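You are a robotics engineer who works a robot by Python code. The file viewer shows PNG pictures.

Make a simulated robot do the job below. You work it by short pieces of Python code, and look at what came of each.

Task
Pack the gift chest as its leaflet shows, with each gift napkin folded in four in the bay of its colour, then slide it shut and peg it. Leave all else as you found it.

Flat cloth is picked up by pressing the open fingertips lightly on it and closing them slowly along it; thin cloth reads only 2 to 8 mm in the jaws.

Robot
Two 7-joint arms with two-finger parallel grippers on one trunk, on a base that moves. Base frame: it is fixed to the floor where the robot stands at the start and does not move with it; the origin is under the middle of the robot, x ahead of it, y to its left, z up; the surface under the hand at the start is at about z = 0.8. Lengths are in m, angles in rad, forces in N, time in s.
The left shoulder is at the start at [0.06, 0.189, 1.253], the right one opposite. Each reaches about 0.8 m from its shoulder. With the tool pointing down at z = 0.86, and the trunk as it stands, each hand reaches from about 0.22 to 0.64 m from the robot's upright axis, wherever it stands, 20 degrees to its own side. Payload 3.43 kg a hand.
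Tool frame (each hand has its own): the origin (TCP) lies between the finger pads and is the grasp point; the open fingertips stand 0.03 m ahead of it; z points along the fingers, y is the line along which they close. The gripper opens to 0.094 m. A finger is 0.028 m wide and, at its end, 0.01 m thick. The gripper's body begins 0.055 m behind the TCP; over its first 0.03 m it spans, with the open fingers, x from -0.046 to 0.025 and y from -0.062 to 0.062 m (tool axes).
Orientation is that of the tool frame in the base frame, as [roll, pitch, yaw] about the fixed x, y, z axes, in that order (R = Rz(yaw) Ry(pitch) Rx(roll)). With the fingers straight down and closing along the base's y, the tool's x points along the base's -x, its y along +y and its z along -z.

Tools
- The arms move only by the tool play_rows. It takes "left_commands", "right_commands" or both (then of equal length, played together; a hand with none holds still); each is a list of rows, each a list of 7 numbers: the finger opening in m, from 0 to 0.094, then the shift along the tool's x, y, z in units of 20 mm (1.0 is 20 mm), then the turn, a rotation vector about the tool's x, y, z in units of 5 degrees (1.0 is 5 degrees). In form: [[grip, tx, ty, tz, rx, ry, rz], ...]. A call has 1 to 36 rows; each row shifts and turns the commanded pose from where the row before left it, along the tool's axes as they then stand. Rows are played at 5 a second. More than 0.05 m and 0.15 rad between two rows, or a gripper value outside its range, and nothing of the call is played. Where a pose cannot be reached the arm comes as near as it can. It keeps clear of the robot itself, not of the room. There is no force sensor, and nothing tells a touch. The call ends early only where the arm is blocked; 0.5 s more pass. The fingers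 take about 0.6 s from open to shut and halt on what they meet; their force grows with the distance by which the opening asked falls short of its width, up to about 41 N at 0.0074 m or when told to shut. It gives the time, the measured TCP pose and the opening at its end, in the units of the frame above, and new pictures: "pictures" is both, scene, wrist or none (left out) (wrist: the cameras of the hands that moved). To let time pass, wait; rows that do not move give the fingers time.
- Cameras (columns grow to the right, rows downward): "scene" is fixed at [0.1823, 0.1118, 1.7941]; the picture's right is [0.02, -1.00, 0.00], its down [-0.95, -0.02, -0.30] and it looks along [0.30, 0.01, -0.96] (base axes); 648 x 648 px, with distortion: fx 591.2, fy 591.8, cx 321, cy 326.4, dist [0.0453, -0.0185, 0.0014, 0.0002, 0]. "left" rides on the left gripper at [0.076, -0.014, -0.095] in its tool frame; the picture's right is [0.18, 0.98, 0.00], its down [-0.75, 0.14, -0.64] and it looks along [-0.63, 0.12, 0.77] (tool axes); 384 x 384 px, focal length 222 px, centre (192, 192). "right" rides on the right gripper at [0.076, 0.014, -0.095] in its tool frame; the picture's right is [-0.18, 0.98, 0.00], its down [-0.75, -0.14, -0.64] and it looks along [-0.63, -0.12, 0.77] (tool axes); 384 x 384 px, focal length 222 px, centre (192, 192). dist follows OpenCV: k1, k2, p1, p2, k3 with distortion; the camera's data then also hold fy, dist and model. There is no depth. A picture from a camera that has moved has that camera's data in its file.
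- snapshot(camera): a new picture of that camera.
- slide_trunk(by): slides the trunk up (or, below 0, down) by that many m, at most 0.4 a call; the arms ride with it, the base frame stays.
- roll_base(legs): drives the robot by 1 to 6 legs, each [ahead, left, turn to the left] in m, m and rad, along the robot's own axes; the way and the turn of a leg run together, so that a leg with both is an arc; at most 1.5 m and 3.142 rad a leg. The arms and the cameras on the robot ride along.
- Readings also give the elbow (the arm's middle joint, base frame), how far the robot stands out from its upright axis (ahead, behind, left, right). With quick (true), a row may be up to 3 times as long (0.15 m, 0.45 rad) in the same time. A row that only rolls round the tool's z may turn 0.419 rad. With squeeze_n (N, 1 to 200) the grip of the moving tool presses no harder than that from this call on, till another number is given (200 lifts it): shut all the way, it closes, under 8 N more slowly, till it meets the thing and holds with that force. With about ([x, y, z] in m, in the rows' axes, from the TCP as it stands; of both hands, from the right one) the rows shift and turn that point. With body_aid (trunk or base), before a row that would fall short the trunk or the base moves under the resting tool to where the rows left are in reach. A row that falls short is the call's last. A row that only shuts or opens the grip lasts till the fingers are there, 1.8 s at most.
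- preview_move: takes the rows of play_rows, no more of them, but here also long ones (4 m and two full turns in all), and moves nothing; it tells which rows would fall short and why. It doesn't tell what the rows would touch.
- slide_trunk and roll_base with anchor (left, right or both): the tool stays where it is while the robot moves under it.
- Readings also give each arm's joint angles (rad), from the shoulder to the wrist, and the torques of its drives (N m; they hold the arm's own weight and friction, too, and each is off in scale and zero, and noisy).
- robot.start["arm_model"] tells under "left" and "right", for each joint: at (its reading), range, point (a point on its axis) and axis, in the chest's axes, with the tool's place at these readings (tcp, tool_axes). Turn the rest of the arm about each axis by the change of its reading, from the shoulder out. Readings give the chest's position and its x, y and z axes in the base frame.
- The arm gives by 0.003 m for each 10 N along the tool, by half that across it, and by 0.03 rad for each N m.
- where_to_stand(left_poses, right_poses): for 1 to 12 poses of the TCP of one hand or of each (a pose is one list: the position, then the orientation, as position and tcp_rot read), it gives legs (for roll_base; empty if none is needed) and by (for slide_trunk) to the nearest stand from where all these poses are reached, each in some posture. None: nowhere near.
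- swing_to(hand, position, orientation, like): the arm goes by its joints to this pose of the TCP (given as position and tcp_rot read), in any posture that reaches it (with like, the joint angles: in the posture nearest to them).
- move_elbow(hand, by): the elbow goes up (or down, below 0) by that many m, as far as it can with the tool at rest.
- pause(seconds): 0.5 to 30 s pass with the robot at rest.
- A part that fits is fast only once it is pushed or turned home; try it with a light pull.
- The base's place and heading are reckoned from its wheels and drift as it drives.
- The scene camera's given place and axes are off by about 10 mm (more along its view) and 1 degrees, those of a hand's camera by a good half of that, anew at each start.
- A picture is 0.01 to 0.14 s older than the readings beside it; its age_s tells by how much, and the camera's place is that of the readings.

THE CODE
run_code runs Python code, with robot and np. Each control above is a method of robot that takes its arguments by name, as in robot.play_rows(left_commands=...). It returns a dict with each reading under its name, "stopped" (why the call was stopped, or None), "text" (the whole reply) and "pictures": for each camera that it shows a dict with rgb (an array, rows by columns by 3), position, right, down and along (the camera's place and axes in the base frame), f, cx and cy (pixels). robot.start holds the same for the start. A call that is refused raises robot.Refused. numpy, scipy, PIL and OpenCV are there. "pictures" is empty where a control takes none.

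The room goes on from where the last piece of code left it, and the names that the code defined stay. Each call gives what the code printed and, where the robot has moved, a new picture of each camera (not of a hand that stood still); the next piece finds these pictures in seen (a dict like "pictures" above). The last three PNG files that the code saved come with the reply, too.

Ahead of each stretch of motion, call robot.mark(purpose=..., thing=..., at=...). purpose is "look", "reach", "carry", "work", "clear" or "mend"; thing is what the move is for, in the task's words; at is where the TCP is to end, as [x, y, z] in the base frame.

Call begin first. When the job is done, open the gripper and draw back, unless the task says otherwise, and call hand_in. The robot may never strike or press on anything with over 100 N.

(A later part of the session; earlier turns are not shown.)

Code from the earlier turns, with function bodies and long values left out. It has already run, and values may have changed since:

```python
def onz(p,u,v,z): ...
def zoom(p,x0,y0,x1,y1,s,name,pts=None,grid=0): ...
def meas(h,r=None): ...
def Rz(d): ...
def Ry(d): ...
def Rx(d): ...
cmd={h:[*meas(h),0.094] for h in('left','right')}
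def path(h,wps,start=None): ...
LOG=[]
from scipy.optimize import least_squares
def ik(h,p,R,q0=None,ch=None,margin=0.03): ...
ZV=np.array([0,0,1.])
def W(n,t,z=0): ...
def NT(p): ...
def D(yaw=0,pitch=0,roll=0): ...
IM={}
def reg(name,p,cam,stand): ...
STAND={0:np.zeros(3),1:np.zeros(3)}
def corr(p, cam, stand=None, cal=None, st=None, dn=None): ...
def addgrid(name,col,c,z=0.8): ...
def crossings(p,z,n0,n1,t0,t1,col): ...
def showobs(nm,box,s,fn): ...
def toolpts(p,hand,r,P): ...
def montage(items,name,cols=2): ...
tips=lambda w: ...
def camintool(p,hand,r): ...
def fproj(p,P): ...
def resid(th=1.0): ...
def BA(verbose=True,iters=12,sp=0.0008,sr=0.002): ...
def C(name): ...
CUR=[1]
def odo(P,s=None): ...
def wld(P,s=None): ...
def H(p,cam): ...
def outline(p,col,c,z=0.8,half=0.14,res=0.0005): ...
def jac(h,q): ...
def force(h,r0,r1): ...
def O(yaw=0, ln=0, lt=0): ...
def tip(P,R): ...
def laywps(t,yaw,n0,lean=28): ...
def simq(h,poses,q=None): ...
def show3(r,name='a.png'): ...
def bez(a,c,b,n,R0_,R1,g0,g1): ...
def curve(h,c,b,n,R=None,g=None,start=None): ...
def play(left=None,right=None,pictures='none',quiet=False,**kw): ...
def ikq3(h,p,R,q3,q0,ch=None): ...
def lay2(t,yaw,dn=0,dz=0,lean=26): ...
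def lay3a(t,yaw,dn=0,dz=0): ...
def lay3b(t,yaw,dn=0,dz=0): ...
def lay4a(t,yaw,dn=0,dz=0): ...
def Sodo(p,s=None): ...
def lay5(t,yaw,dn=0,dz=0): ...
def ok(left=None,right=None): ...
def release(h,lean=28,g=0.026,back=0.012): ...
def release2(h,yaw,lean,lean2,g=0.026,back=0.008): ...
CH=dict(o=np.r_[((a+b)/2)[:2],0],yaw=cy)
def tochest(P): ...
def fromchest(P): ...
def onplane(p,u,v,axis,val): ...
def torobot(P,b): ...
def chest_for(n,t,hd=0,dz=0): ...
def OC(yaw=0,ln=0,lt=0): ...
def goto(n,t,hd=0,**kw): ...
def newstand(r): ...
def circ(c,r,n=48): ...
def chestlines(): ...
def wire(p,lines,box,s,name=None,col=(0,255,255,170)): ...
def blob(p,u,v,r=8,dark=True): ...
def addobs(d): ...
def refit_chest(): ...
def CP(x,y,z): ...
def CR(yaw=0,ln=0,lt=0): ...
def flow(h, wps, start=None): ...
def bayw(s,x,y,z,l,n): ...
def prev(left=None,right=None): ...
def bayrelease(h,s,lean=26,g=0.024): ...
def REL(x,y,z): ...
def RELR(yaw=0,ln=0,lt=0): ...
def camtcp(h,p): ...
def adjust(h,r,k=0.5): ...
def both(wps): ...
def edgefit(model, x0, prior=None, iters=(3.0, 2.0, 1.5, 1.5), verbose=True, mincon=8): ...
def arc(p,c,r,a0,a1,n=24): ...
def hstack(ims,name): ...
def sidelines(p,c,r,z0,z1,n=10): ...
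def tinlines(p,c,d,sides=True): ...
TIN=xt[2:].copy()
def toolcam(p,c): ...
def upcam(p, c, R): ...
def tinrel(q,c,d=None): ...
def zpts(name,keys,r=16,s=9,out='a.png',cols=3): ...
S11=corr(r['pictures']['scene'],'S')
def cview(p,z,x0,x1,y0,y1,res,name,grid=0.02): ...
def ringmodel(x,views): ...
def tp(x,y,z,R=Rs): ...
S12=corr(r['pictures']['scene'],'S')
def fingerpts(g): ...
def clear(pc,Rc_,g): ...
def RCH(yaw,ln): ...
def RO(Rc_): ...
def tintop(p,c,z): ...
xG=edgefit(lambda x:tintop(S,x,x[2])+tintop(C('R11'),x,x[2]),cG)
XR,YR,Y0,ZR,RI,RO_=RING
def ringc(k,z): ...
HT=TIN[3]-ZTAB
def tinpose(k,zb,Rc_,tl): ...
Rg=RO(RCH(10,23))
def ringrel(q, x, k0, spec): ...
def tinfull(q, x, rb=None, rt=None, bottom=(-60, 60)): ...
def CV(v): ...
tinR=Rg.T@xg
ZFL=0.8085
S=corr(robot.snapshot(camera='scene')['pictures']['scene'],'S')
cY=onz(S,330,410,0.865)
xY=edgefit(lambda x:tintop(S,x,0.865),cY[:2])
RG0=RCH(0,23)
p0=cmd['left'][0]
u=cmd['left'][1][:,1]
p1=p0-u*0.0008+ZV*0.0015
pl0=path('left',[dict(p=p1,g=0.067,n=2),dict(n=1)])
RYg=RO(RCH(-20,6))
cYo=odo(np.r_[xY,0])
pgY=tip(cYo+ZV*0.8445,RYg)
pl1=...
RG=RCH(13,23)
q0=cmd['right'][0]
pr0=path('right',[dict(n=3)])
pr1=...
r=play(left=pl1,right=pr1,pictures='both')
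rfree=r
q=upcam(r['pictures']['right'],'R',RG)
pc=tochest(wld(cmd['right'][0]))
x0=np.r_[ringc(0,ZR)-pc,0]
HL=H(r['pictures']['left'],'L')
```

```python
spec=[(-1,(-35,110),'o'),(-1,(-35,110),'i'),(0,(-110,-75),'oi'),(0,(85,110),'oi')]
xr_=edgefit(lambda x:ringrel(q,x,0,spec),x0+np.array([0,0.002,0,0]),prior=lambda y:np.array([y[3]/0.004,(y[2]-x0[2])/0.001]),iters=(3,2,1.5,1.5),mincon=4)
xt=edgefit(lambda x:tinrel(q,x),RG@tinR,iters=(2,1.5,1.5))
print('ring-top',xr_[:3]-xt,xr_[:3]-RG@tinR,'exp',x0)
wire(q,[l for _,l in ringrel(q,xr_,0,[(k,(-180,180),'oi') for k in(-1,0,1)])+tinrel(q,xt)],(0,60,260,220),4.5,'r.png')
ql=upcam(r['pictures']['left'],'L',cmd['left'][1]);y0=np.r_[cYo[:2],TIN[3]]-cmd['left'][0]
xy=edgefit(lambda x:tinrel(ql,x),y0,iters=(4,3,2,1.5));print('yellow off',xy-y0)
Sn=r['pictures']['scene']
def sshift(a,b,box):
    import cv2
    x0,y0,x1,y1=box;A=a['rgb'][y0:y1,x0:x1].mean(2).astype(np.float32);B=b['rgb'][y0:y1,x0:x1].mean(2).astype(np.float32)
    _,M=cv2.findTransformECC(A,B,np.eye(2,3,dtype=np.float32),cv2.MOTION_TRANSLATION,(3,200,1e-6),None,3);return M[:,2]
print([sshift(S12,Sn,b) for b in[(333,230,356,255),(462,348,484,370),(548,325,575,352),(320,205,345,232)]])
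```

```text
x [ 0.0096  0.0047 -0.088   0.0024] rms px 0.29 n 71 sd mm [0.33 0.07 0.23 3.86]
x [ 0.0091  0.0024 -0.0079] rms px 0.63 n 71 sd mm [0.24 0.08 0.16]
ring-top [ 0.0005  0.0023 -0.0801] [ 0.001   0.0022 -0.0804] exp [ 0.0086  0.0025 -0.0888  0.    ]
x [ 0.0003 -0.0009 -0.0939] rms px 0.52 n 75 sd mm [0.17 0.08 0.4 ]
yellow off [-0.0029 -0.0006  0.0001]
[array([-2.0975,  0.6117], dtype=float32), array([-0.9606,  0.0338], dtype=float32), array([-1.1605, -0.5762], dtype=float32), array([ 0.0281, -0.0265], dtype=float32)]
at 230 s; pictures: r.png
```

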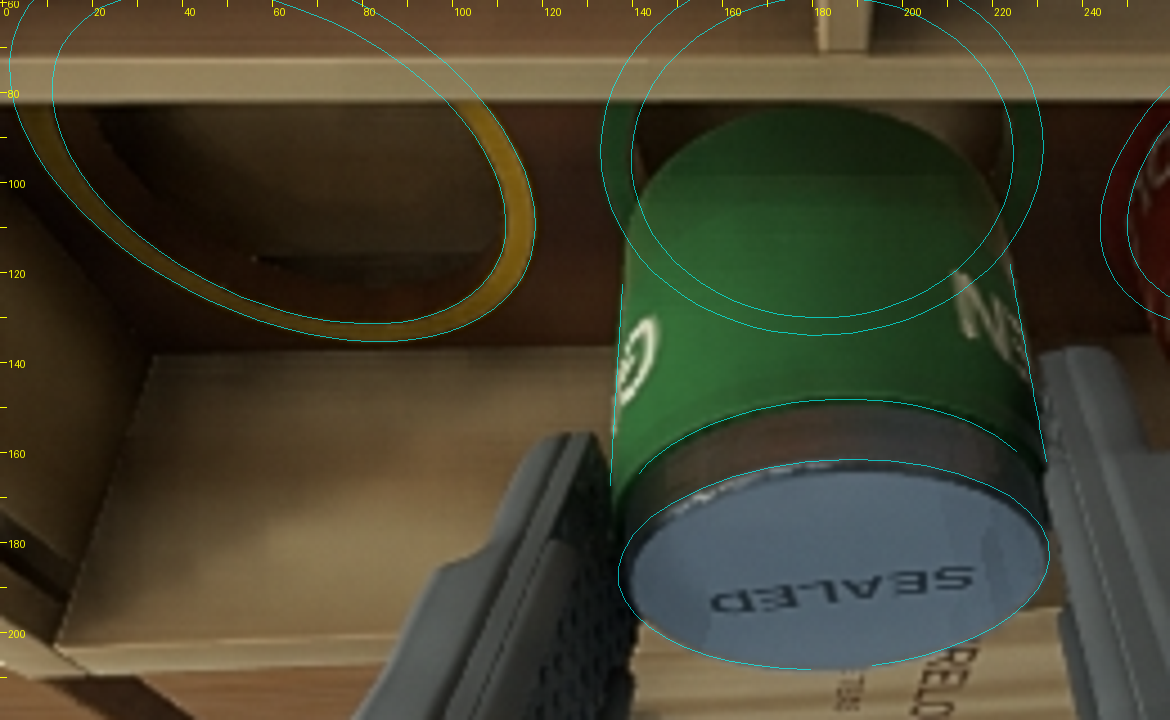

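```python
CH0=dict(o=CH['o'].copy(),yaw=CH['yaw']);SREF=S12
PATCH={'BL':((333,230,356,255),(0.2565,0.148,0.905)),'hole':((462,348,484,370),(0.0098,0,0.889)),'FR':((548,325,575,352),(0,-0.142,0.90)),'FL':((374,380,398,400),(0,0.142,0.9)),'BR':((498,192,520,212),(0.2565,-0.142,0.905))}
def chestmove(Sn,keys):
    A=[];B=[];sv=dict(CH);CH.update(o=CH0['o'].copy(),yaw=CH0['yaw'])
    for k in keys:
        box,P=PATCH[k];uv=fproj(SREF,fromchest(np.array([P])))[0];d=sshift(SREF,Sn,box)
        A.append(np.array(P[:2]));B.append(tochest(onz(SREF,*(uv+d),P[2]))[:2]-tochest(onz(SREF,*uv,P[2]))[:2])
    M=np.concatenate([[[1,0,-a[1]],[0,1,a[0]]] for a in A]);s_,res,*_=np.linalg.lstsq(M,np.concatenate(B),rcond=None)
    print('chest moved mm, deg',np.round(s_[:2]*1000,1),round(np.degrees(s_[2]),2),'resid mm',np.round((M@s_-np.concatenate(B))*1000,1))
    CH['o']=fromchest([s_[0],s_[1],0]);CH['yaw']=CH0['yaw']+s_[2]
chestmove(Sn,['BL','hole','FR'])
print('ring now from TCP',ringc(0,ZR)-tochest(wld(cmd['right'][0])))
p0=cmd['right'][0]+CV((0.0006,0.0022,0));zb0=ZR+0.0802-HT;print(zb0)
pr=path('right',[dict(p=p0-ZV*0.007,n=2),dict(p=p0-ZV*0.023,n=3),dict(p=p0-ZV*(zb0-ZFL+0.0008),n=5)])
pgY2=pgY+np.array([-0.0029,-0.0006,0])
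pl=flow('left',[(pgY2+ZV*0.04,RYg,0.078,4),(pgY2,RYg,0.078,4)])
if ok(pl,pr):
    robot.mark(purpose='carry',thing='green tin',at=list(map(float,pr[-1][0])))
    r=play(left=pl,right=pr,pictures='both')
    print('F',force('right',rfree,r))
    q=upcam(r['pictures']['right'],'R',RG)
    x1=xr_+np.array([-0.0006,-0.0022,zb0-ZFL,0])
    wire(q,[l for _,l in ringrel(q,x1,0,[(k,(-180,180),'oi') for k in(-1,0,1)])+tinrel(q,xt)],(0,30,384,240),3,'r.png')
    ql=upcam(r['pictures']['left'],'L',RYg);y0=np.r_[cYo[:2],TIN[3]]-pgY
    xy=edgefit(lambda x:tinrel(ql,x),y0,iters=(4,3,2,1.5));print('yellow off',xy-y0,'tool',RYg.T@xy)
    wire(ql,[l for _,l in tinrel(ql,xy)],(90,60,280,240),5,'l.png')
```

```text
chest moved mm, deg [0.5 1.6] 0.4 resid mm [-0.4 -0.3  0.2  0.1  0.2  0.2]
ring now from TCP [ 0.0092  0.0054 -0.0888]
0.8551038977595379
every row is in reach
left p [0.307  0.0852 0.8743] rpy [-3.141  0.101  3.055] w 0.0781 err mm [ 0.3 -0.3 -0. ] deg [-0.02  0.22 -0.14]
   q [-0.051, 0.106, 1.623, 1.365, -0.55, -0.058, 0.251] tau [-0.75, -6.27, -7.37, -0.16, 0.0, -0.19, 0.02]
right p [ 0.5677 -0.0922  0.8923] rpy [-3.128  0.424 -2.654] w 0.0623 err mm [-1.1 -0.4  9.5] deg [-0.02 -1.48 -0.55]
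   q [-0.284, 0.606, 1.136, 1.028, 0.654, -0.063, -0.597] tau [-1.02, -3.26, -1.81, 0.04, -0.13, 0.76, -0.02]
t 232.4 stopped None trunk [-0.823, 0.167] base [0.0707, -0.1606, 0.266]
F [ 4.626   3.7466 13.0117]
x [ 0.0036  0.0018 -0.0097] rms px 0.55 n 69 sd mm [0.15 0.07 0.2 ]
yellow off [ 0.0004  0.0021 -0.0007] tool [-0.0024  0.0021  0.01  ]
at 232 s; pictures: scene, right, left, r.png, l.png
```

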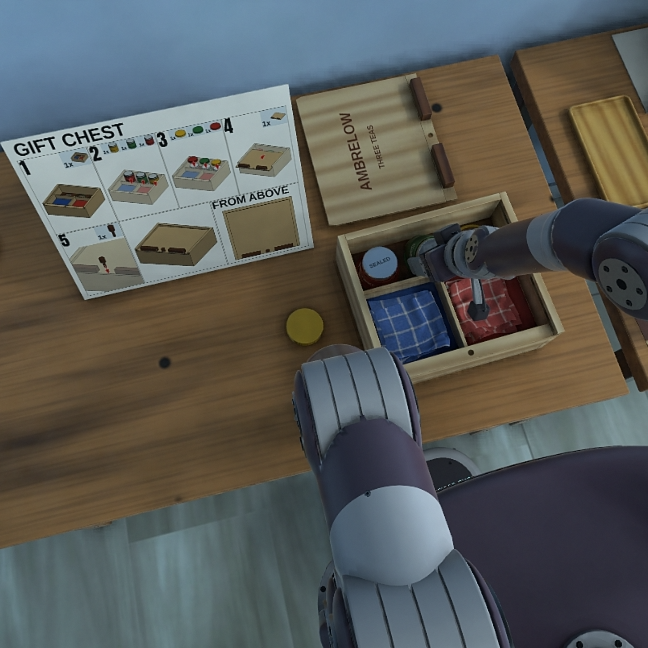

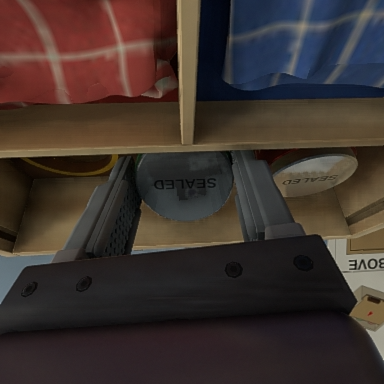

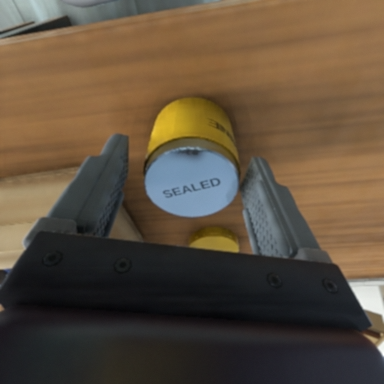

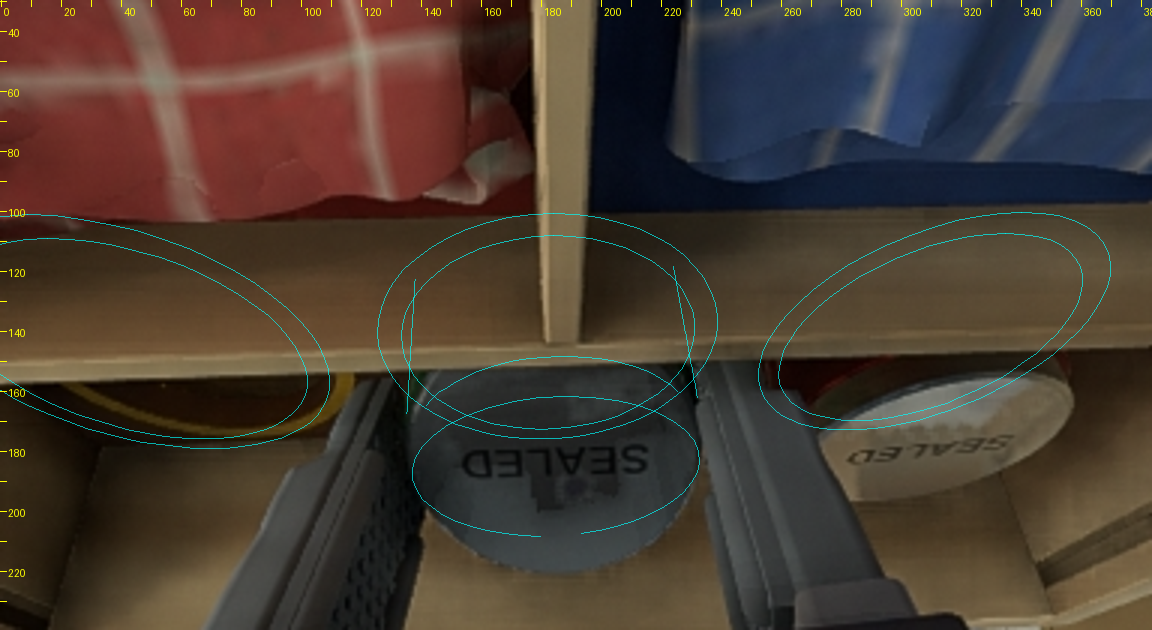

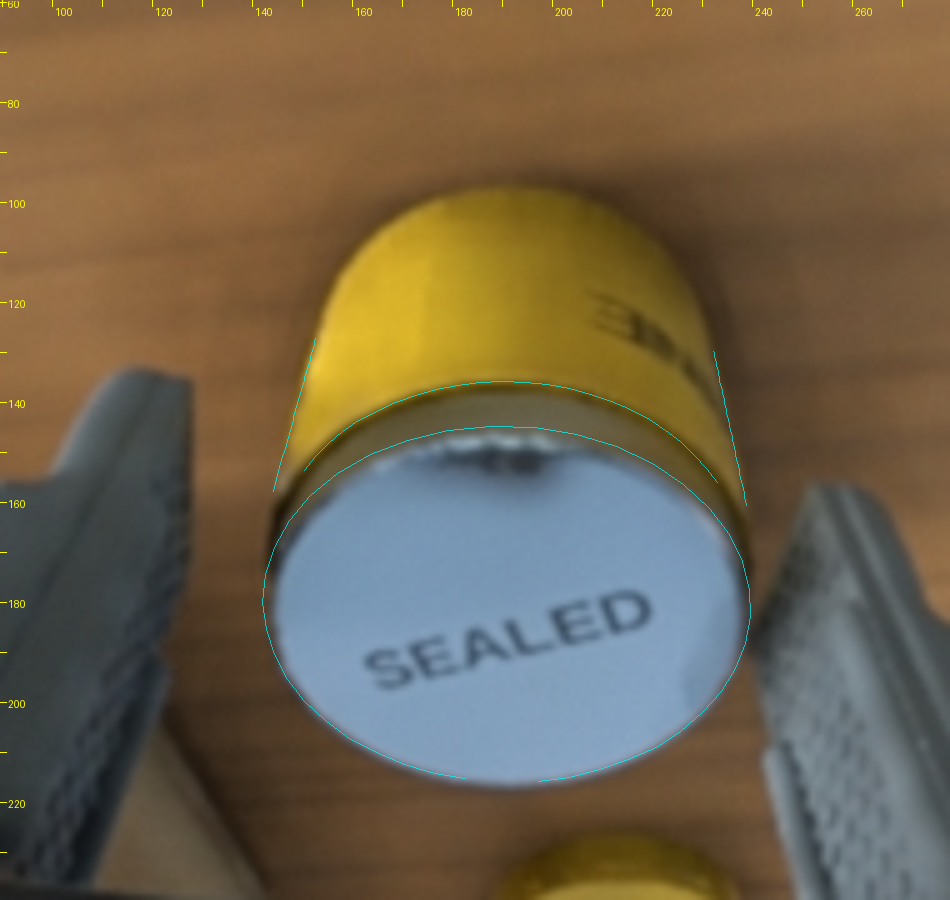

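```python
Sn=r['pictures']['scene'];S=corr(Sn,'S');rJ=r
montage([(Sn,(325,185,575,400),5,None)],'a.png',cols=1)
pm,Rm=meas('right',r);Rmc=Rz(np.degrees(CH['yaw']-STAND[CUR[0]][2])).T@Rm
q=upcam(r['pictures']['right'],'R',Rmc)
im=np.clip(r['pictures']['right']['rgb'].astype(float)*2.0,0,255).astype(np.uint8)
zoom(im,100,130,270,240,7,'b.png',grid=10)
```

```text
at 232 s; pictures: a.png, b.png
```

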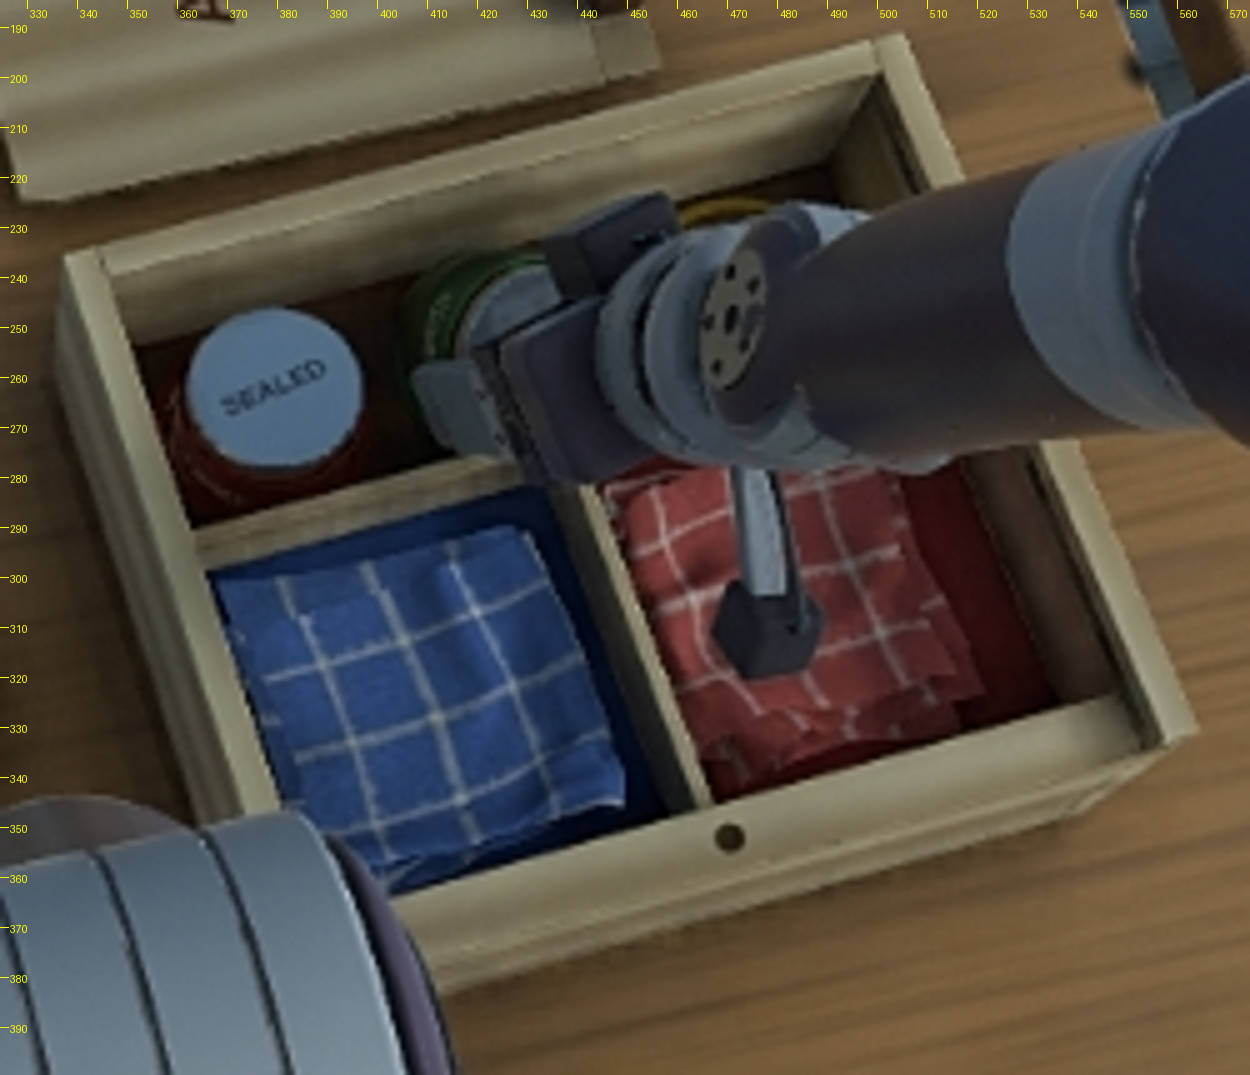

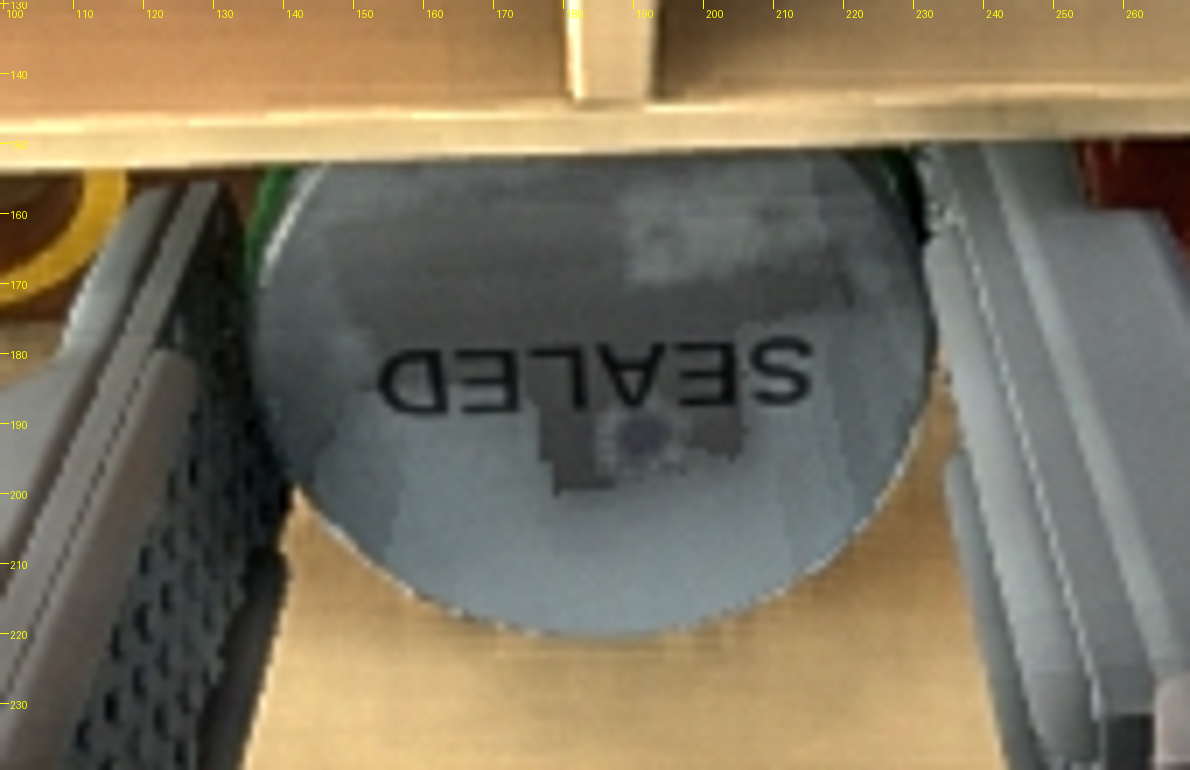

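```python
def chestedges():
    w,wi,d,zt=0.1482,0.1362,0.2565,0.9053
    def ln(a,b,n=14): return np.linspace(a,b,n)
    return {'L':ln((0.01,w,zt),(d-0.005,w,zt)),'R':ln((0.005,-w,zt),(d-0.005,-w,zt)),'B':ln((d,w-0.005,zt),(d,-w+0.005,zt)),'F':ln((0.0213,0.12,0.889),(0.0213,-0.12,0.889)),'H':circ((0.0098,0,0.889),0.0043)[::3]}
def chestfit(Sn,init=None,keys='LRBFH',ref=False):
    S=corr(Sn,'S');E=chestedges()
    def model(x):
        A=Rz(np.degrees(x[2]));return [(S,E[k]@A.T+np.r_[x[:2],0]) for k in keys]
    x=edgefit(model,np.r_[CH['o'][:2],CH['yaw']] if init is None else init,iters=(2.5,1.5,1.2,1.2))
    return x,S,[l for _,l in model(x)]
xref,_,_=chestfit(S11 if False else IM['S0']['p']);print('ref vs model',xref-np.r_[CH0['o'][:2],CH0['yaw']])
P=np.array([onz(S,337.3,235.8,0.9053),onz(S,505.2,191.2,0.9053),onz(S,563.8,330.6,0.9053),onz(S,470.6,352,0.889)])[:,:2]
Q=np.array([(0.2565,0.1482),(0.2565,-0.1482),(0,-0.1482),(0.0098,0)])
f=lambda x:(Q@Rz(np.degrees(x[2]))[:2,:2].T+x[:2]-P).ravel()
x=least_squares(f,np.r_[CH['o'][:2],CH['yaw']]).x;print(x,f(x))
x,_,ls=chestfit(Sn,x);x=x-(xref-np.r_[CH0['o'][:2],CH0['yaw']])
CH['o']=np.r_[x[:2],0];CH['yaw']=x[2];print('moved',NT(CH['o']-CH0['o']),np.degrees(CH['yaw']-CH0['yaw']))
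Rmc=Rz(np.degrees(CH['yaw']-STAND[CUR[0]][2])).T@Rm;pc=tochest(wld(pm));print('TCP in chest',pc,'cmd',tochest(wld(cmd['right'][0])))
q=upcam(r['pictures']['right'],'R',Rmc)
def disc(c,A,rad,a0,a1,n=30):
    a=np.radians(np.linspace(a0,a1,n));return np.c_[rad*np.cos(a),rad*np.sin(a),0*a]@A.T+c
def tm(x):
    A=Rz(13)@Ry(np.degrees(x[3]))@Rx(np.degrees(x[4]));return [(q,disc(x[:3],A,0.0287,-115,115))]
xt2=edgefit(tm,np.r_[0.004,0.001,-0.009,-0.55,0],prior=lambda y:np.array([y[4]/0.005]),iters=(8,5,3,2,1.5),mincon=5)
print('tilt',np.degrees(xt2[3:]),'top in chest',pc+xt2[:3],'tool',Rmc.T@xt2[:3])
A=Rz(13)@Ry(np.degrees(xt2[3]));top=pc+xt2[:3]
ls2=[fromchest(disc(top,A,0.0293,0,360)),fromchest(disc(top-A[:,2]*HT,A,0.0313,0,360)),fromchest(disc(top-A[:,2]*0.0085,A,0.0313,0,360))]
print('bottom far/near',top-A[:,2]*HT+A[:,0]*0.0313,top-A[:,2]*HT-A[:,0]*0.0313)
wire(S,chestlines()[:2]+ls2+[fromchest(circ(ringc(k,ZR),RO_)) for k in(-1,0,1)],(330,185,520,310),6,'a.png')
wire(q,[l for _,l in tm(xt2)]+[l for _,l in ringrel(q,np.r_[ringc(0,ZR)-pc,0],0,[(k,(-180,180),'oi') for k in(-1,0,1)])],(0,100,384,250),3,'b.png')
```

```text
x [ 0.3872 -0.131   0.2936] rms px 0.29 n 59 sd mm [0.14 0.2  1.41]
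ref vs model [-0.0001 -0.0003 -0.0007]
[ 0.3981 -0.1278  0.3159] [ 0.0005  0.0004  0.0008  0.0002 -0.0003 -0.0009 -0.0011  0.0003]
x [ 0.3987 -0.128   0.3178] rms px 0.17 n 67 sd mm [0.14 0.18 1.22]
moved [0.0119 0.     0.    ] 1.3863917376227415
TCP in chest [ 0.181  -0.0039  0.8923] cmd [ 0.1822 -0.0038  0.8828]
x [-0.0019  0.0006 -0.0081 -0.6352 -0.0029] rms px 0.61 n 28 sd mm [ 0.61  0.15  0.4  28.66  6.13]
tilt [-36.3965  -0.1689] top in chest [ 0.1791 -0.0033  0.8842] tool [0.005  0.001  0.0067]
bottom far/near [0.2421 0.0112 0.8492] [ 0.193  -0.0001  0.812 ]
at 232 s; pictures: a.png, b.png
```

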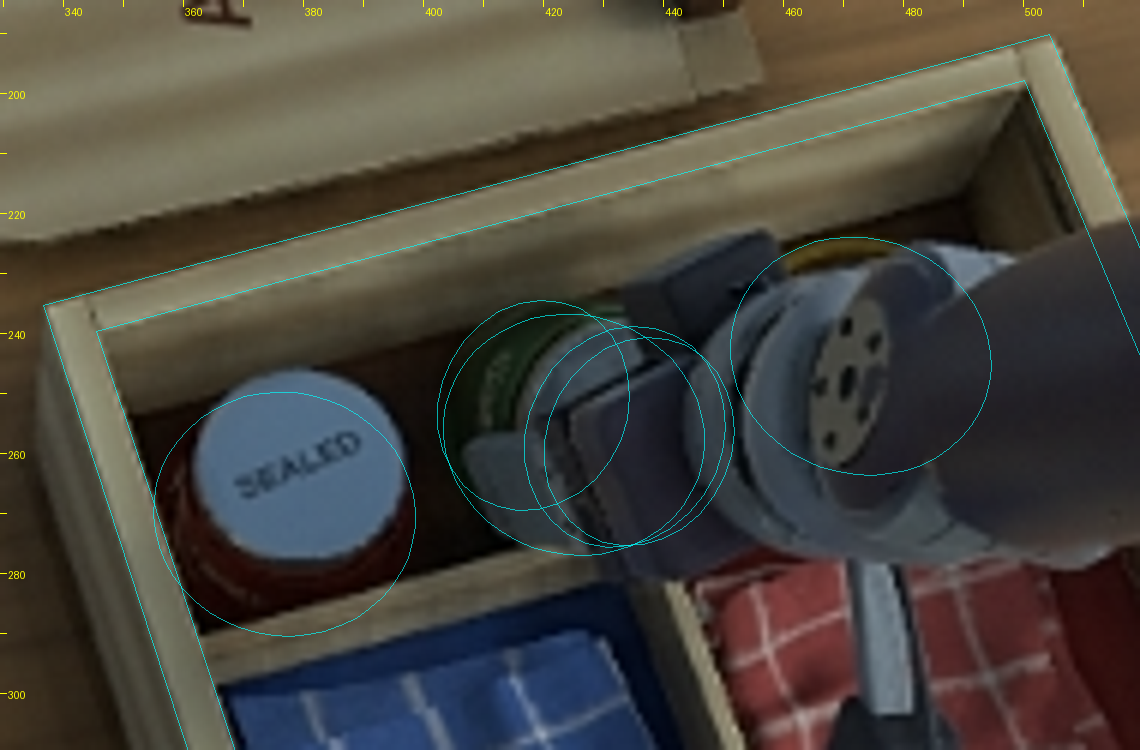

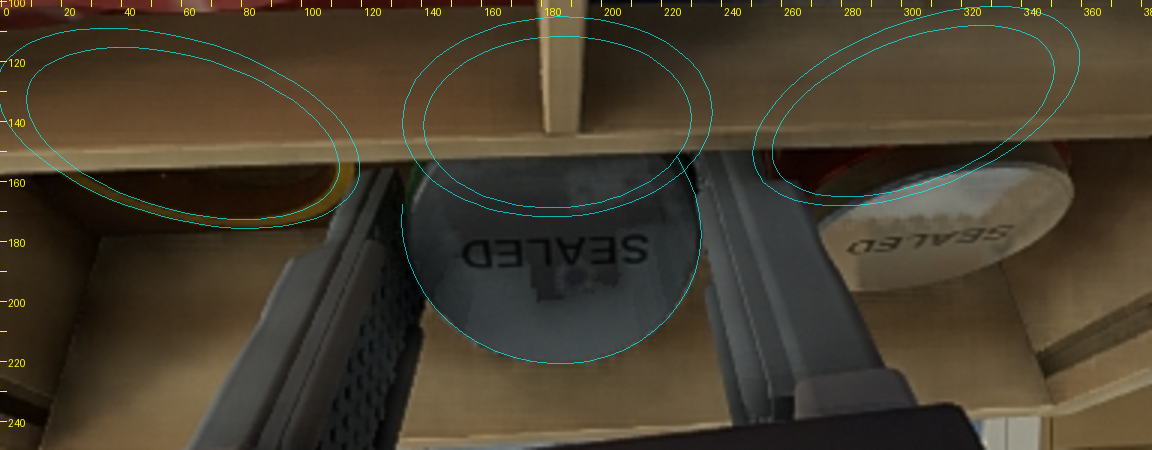

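```python
print([(i,round(l['clock'],1),list(l['pictures'])) for i,l in enumerate(LOG)][-9:])
iG=[i for i,l in enumerate(LOG) if abs(l['clock']-222.5)<0.2][0]
V=[(upcam(LOG[50]['pictures']['left'],'L',O(0,12)),0.8708),(upcam(LOG[iG]['pictures']['right'],'R',Rg),0.8719),(upcam(rJ['pictures']['left'],'L',RYg),0.8743)]
def tingeo(q,c,rb,rt,Ht,hn):
    b=c-ZV*Ht
    return [(q,arc(q,c,rt,-50,50)),(q,arc(q,c,rt-0.0004,115,245)),(q,arc(q,c-ZV*hn,rt,-55,55)),(q,arc(q,b,rb,-70,70))]+[(q,l) for l in sidelines(q,c,rb,c[2]-0.055,c[2]-0.013)]
def model(x):
    L=[]
    for k,(q_,z) in enumerate(V): L+=tingeo(q_,x[4+3*k:7+3*k],*x[:4])
    return L
x0=np.r_[0.0315,0.030,0.064,0.009,0.0059+0.002,0.0027+0.0005,-0.009,0.0086+0.003,0.0038+0.001,-0.009,0.0036+0.002,0.0018,-0.0115]
x=edgefit(model,x0,prior=lambda y:np.array([(V[k][1]+y[6+3*k]-y[2]-0.7988)/0.0002 for k in range(3)]),iters=(3,2,1.5,1.5),mincon=5)
print([round(V[k][1]+x[6+3*k]-x[2],4) for k in range(3)])
TG=x[:4]
hstack([wire(V[k][0],[l for p,l in model(x) if p is V[k][0]],(125,75,250,225),5) for k in range(3)],'a.png')
```

```text
[(54, 206.1, ['scene', 'right']), (55, 210.8, ['scene', 'right']), (56, 214.0, ['right']), (57, 216.2, ['scene', 'right']), (58, 220.3, ['scene', 'right', 'left']), (59, 222.5, ['scene', 'right', 'left']), (60, 224.0, ['right', 'left']), (61, 229.5, ['scene', 'right', 'left']), (62, 232.4, ['scene', 'right', 'left'])]
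x [ 0.0321  0.0306  0.0616  0.0103  0.0097  0.0039 -0.0104  0.0142  0.0052 -0.01    0.0087  0.0022 -0.0141] rms px 0.38 n 306 sd mm [0.09 0.07 0.14 0.11 0.17 0.09 0.16 0.24 0.09 0.16 0.21 0.07 0.23]
[np.float64(0.7988), np.float64(0.8003), np.float64(0.7986)]
at 232 s; pictures: a.png
```

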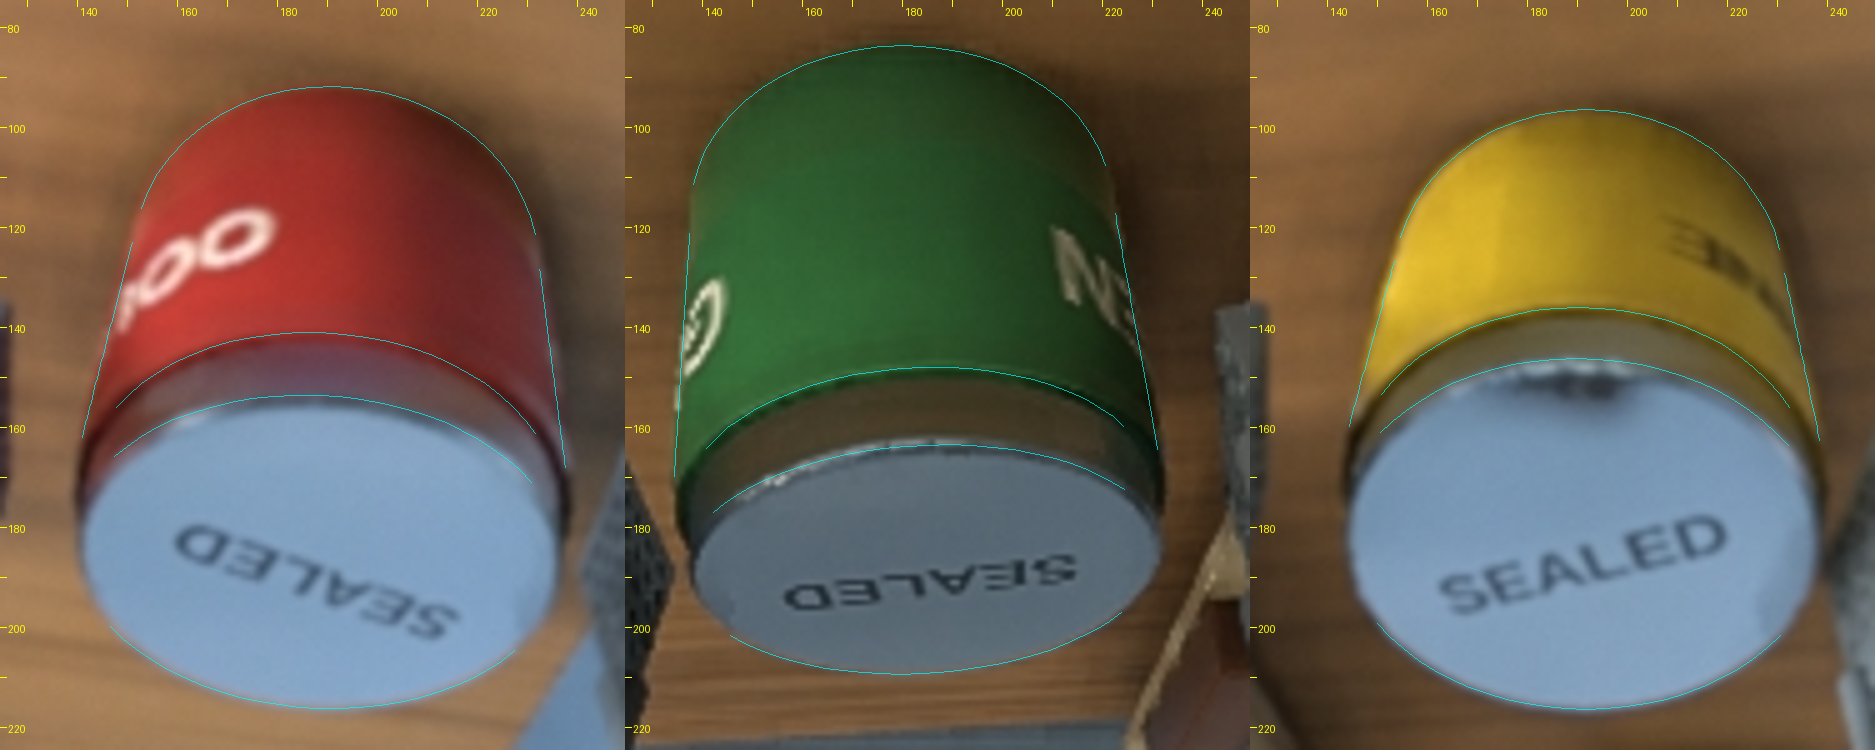

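```python
# several views of the green tin on the table, sizes free, each hand picture free by about a millimetre
VG=[corr(LOG[57]['pictures']['scene'],'S'),C('R11'),C('R13'),corr(LOG[59]['pictures']['right'],'R',CUR[0])]
def shifted(p,d): q=dict(p);q['position']=p['position']+d;return q
def modelG(x):
    c=x[4:7];L=[(VG[0],arc(VG[0],c,x[1]-0.0004,-170,170,40)),(VG[0],arc(VG[0],c-ZV*x[2],x[0],-50,50))]
    L+=[(VG[0],l) for l in sidelines(VG[0],c,x[0],c[2]-0.055,c[2]-0.013)]
    for k in(1,2,3): L+=tingeo(shifted(VG[k],x[4+3*k:7+3*k]),c,*x[:4])[:(4 if k==1 else 6)]
    return L
x=edgefit(modelG,np.r_[0.0316,0.030,0.063,0.010,xG+np.array([0.001,-0.001,-0.001]),np.zeros(9)],prior=lambda y:y[7:]/0.0003,iters=(3,2,1.5,1.2),mincon=6)
print('bottom edge z',x[6]-x[2])
hstack([wire(p,[l for p_,l in modelG(x) if p_['rgb'] is p['rgb']],box,s) for p,box,s in[(VG[0],(455,120,505,180),10),(shifted(VG[1],x[7:10]),(150,190,200,250),10),(shifted(VG[2],x[10:13]),(135,15,225,130),5.2)]],'a.png')
```

```text
x [ 0.0314  0.03    0.0607  0.0097  0.8148 -0.1696  0.8608 -0.0002 -0.0007 -0.002  -0.0019  0.0016 -0.0002 -0.0014  0.0014 -0.0002] rms px 0.33 n 377 sd mm [0.11 0.09 0.23 0.12 0.39 0.21 0.43 0.38 0.31 0.38 0.25 0.3  0.32 0.26 0.29 0.32]
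bottom edge z 0.8000610081144621
at 232 s; pictures: a.png
```

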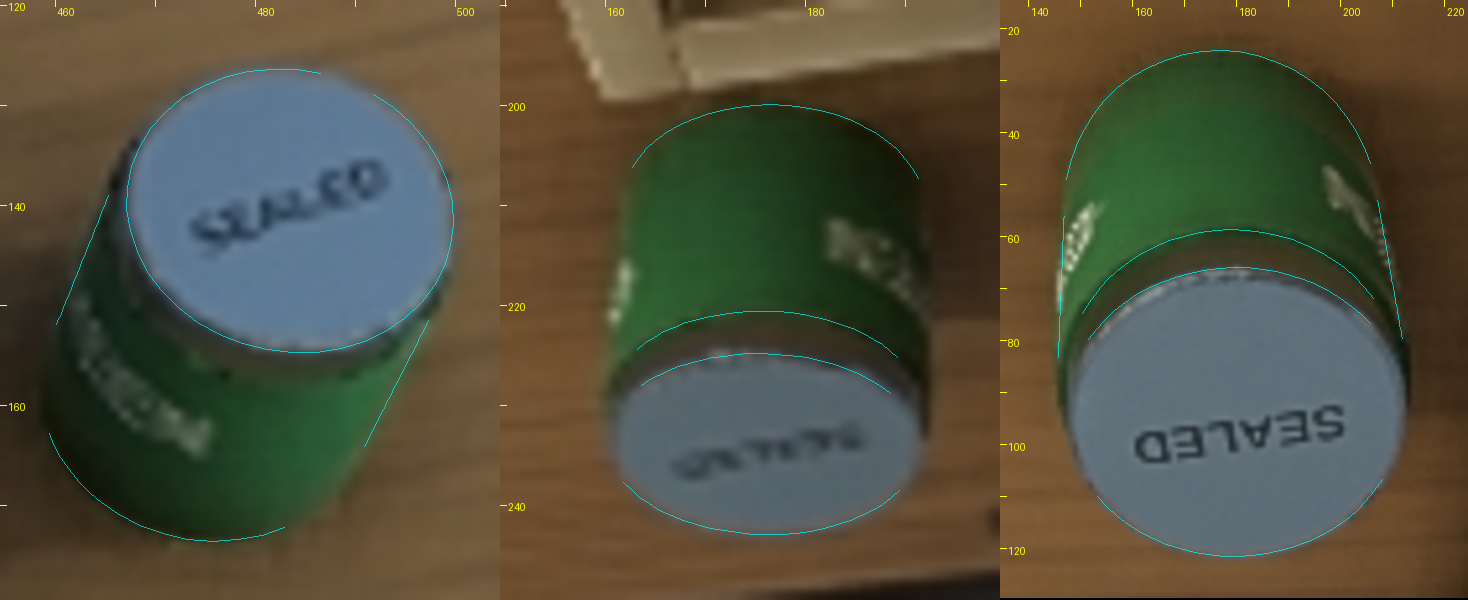

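```python
TG=np.array([0.0317,0.0302,0.0615,0.010]);HT=0.0625
S=corr(rJ['pictures']['scene'],'S')
pm,Rm=meas('right',rJ);Rmc=Rz(np.degrees(CH['yaw']-STAND[CUR[0]][2])).T@Rm;pc=tochest(wld(pm));q=upcam(rJ['pictures']['right'],'R',Rmc)
yawh=np.degrees(np.arctan2(-Rmc[0,1],Rmc[1,1]));print('hand yaw in chest',yawh,'y axis',Rmc[:,1],'lean',np.degrees(np.arccos(-Rmc[2,2])))
def tiltA(th): 
    y=Rmc[:,1];x=np.cross(y,ZV);x/=np.linalg.norm(x);return np.c_[x,y,np.cross(x,y)]@Ry(-th)
def tm(x,full=False):
    A=tiltA(np.degrees(x[3]));c=x[:3];L=[(q,disc(c,A,TG[1]-0.0004,-105,105))]
    cw=pc+c+np.r_[x[4:6],0]
    L+=[(S,fromchest(disc(cw,A,TG[1]-0.0004,-10,65,10))),(S,fromchest(disc(cw-A[:,2]*TG[3],A,TG[1],-10,65,10))),(S,fromchest(disc(cw-A[:,2]*TG[2],A,TG[0],-30,60,12)))]
    return L
for th0 in(25,32):
    xt2=edgefit(tm,np.r_[0.004,0.002,-0.011,np.radians(th0),0,0],prior=lambda y:np.r_[y[4:6]/0.0006,(Rmc[:,1]@y[:3])/0.0005],iters=(3,2,1.5,1.2),mincon=4)
    A=tiltA(np.degrees(xt2[3]));top=pc+xt2[:3]
    print('tilt',np.degrees(xt2[3]),'top',top,'tool',Rmc.T@xt2[:3],'far bottom',top-A[:,2]*HT+A[:,0]*TG[0],'near bottom',top-A[:,2]*HT-A[:,0]*TG[0],'near top',top-A[:,0]*TG[1])
S2=dict(S);S2['rgb']=np.clip(S['rgb'].astype(float)*2,0,255).astype(np.uint8)
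hstack([wire(S2,[l for p,l in tm(xt2) if p is S],(395,222,455,282),12),wire(q,[l for p,l in tm(xt2) if p is q],(120,130,250,240),6)],'a.png')
```

```text
hand yaw in chest 11.056818042883402 y axis [-0.1918  0.9814 -0.0124] lean 24.305133946593553
x [ 0.0064  0.0017 -0.0079  0.3427 -0.0023 -0.0004] rms px 0.67 n 41 sd mm [0.7  0.14 0.24 9.82 0.72 0.47]
tilt 19.634805890309515 top [ 0.1874 -0.0022  0.8844] tool [-0.0028  0.0005  0.0099] far bottom [0.2375 0.007  0.8362] near bottom [ 0.1789 -0.0048  0.8149] near top [ 0.1595 -0.0078  0.8743]
x [ 0.0058  0.0014 -0.01    0.5281 -0.0002  0.0024] rms px 0.33 n 52 sd mm [0.47 0.1  0.18 7.17 0.43 0.51]
tilt 30.260031753408974 top [ 0.1868 -0.0025  0.8823] tool [-0.0013  0.0004  0.0115] far bottom [0.2447 0.0083 0.8443] near bottom [ 0.191  -0.0026  0.8124] near top [ 0.1612 -0.0077  0.8671]
at 232 s; pictures: a.png
```

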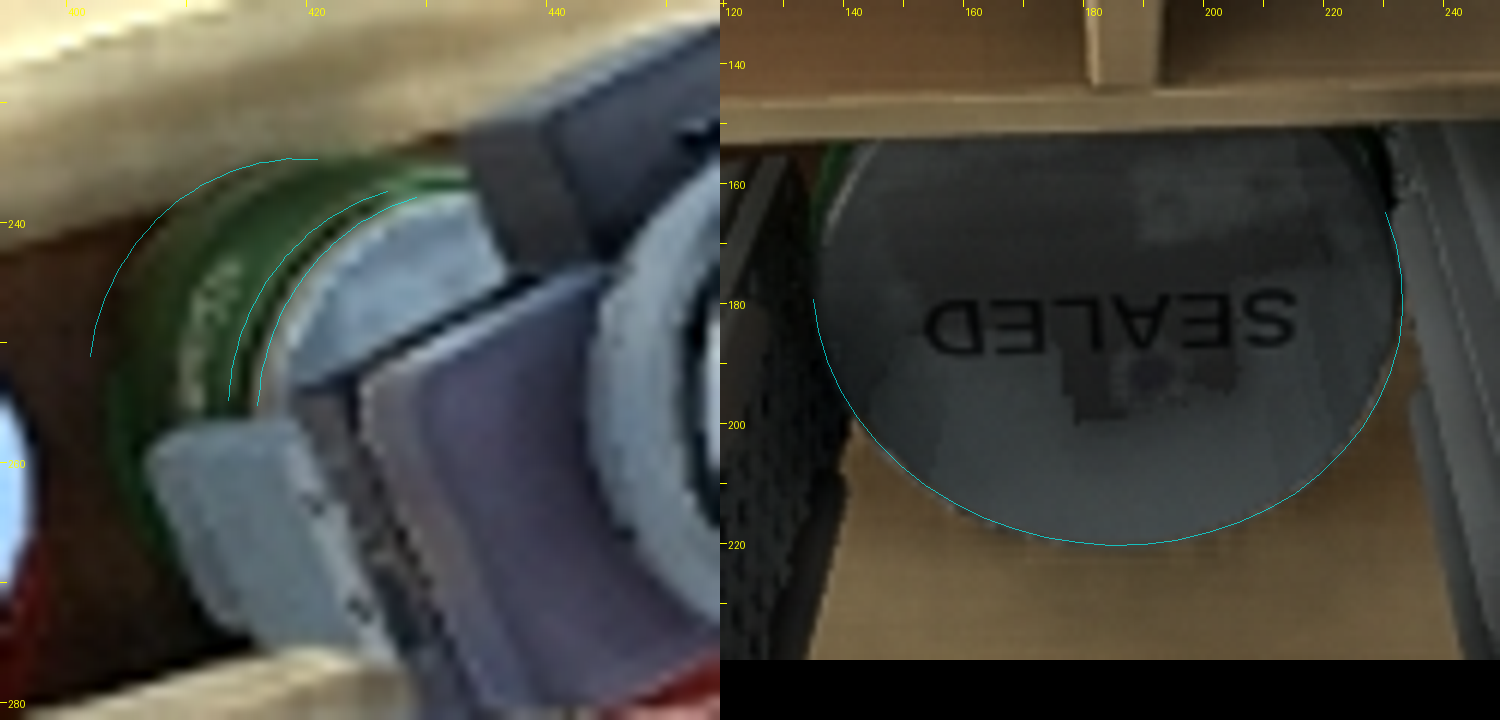

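```python
A0=tiltA(27);top0=np.array([0.187,-0.0024,0.883])
Rrel=A0.T@Rmc;trel=A0.T@(pc-top0)     # hand in the tin's frame (origin: top centre)
def handfor(th,F,yaw=11):
    A=Rz(yaw)@Ry(-th);top=np.array(F)+A[:,2]*HT-A[:,0]*TG[0]
    return CP(*(top+A@trel)),RO(A@Rrel)
F0=top0-A0[:,2]*HT+A0[:,0]*TG[0];print(F0)
wp=[(*handfor(27,F0+[0,0,0.001]),None,3),(*handfor(22,(0.2398,0.0075,0.8455)),None,2),(*handfor(15,(0.2360,0.007,0.8462)),None,2),(*handfor(9,(0.2335,0.0065,0.8455)),None,3)]
pr=flow('right',wp);print(np.round(simq('right',pr),2))
if ok(None,pr):
    robot.mark(purpose='mend',thing='green tin',at=list(map(float,pr[-1][0])))
    r=play(right=pr,pictures='both');print('F',force('right',rfree,r))
    Sn=r['pictures']['scene'];x,S,_=chestfit(Sn,keys='LBFH');print('chest change',x-(xref-np.r_[CH0['o'][:2],CH0['yaw']])-np.r_[CH['o'][:2],CH['yaw']])
    pm,Rm=meas('right',r);Rmc=Rz(np.degrees(CH['yaw']-STAND[CUR[0]][2])).T@Rm;pc=tochest(wld(pm));q=upcam(r['pictures']['right'],'R',Rmc)
    c=-Rmc@Rrel.T@trel;A=Rmc@Rrel.T
    wire(q,[disc(c,A,TG[1],0,360),disc(c-A[:,2]*TG[3],A,TG[0],90,270),disc(c-A[:,2]*HT,A,TG[0],0,360)]+[l for _,l in ringrel(q,np.r_[ringc(0,ZR)-pc,0],0,[(k,(-180,180),'oi') for k in(-1,0,1)])],(0,40,384,250),3.2,'b.png')
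    zoom(Sn,350,205,500,300,7,'a.png',grid=10)
```

```text
[0.2427 0.008  0.8417]
[[-0.27  0.64  1.13  0.99  0.65 -0.03 -0.6   0.  ]
 [-0.27  0.62  1.15  0.98  0.65 -0.03 -0.6   0.  ]
 [-0.27  0.6   1.17  0.98  0.65 -0.04 -0.59  0.  ]
 [-0.27  0.68  0.95  1.15  0.67 -0.03 -0.62  0.  ]
 [-0.27  0.8   0.67  1.35  0.71 -0.02 -0.66  0.  ]
 [-0.27  1.14 -0.01  1.76  0.89 -0.02 -0.84  0.  ]
 [-0.27  1.19 -0.13  1.76 -0.09  0.1   0.14  0.  ]
 [-0.27  1.22 -0.17  1.74 -0.04  0.17  0.09  0.  ]
 [-0.26  1.24 -0.2   1.72 -0.02  0.24  0.07  0.  ]
 [-0.26  1.26 -0.22  1.69 -0.01  0.3   0.06  0.  ]]
every row is in reach
right p [ 0.5764 -0.0885  0.9131] rpy [-3.141  0.109 -2.665] w 0.0623 err mm [ 0.2 -0.4  0.1] deg [-0.05  0.03 -0.26]
   q [-0.267, 1.215, -0.134, 1.674, -0.014, 0.278, 0.066] tau [-0.9, -12.77, -9.66, -4.33, -0.24, -0.32, 0.02]
t 235.5 stopped None trunk [-0.823, 0.167] base [0.0707, -0.1606, 0.266]
F [ 2.1927  0.827  -3.8789]
x [ 0.3983 -0.1281  0.321 ] rms px 0.17 n 51 sd mm [0.16 0.21 1.44]
chest change [-0.0004 -0.0001  0.0032]
at 236 s; pictures: scene, right, b.png, a.png
```

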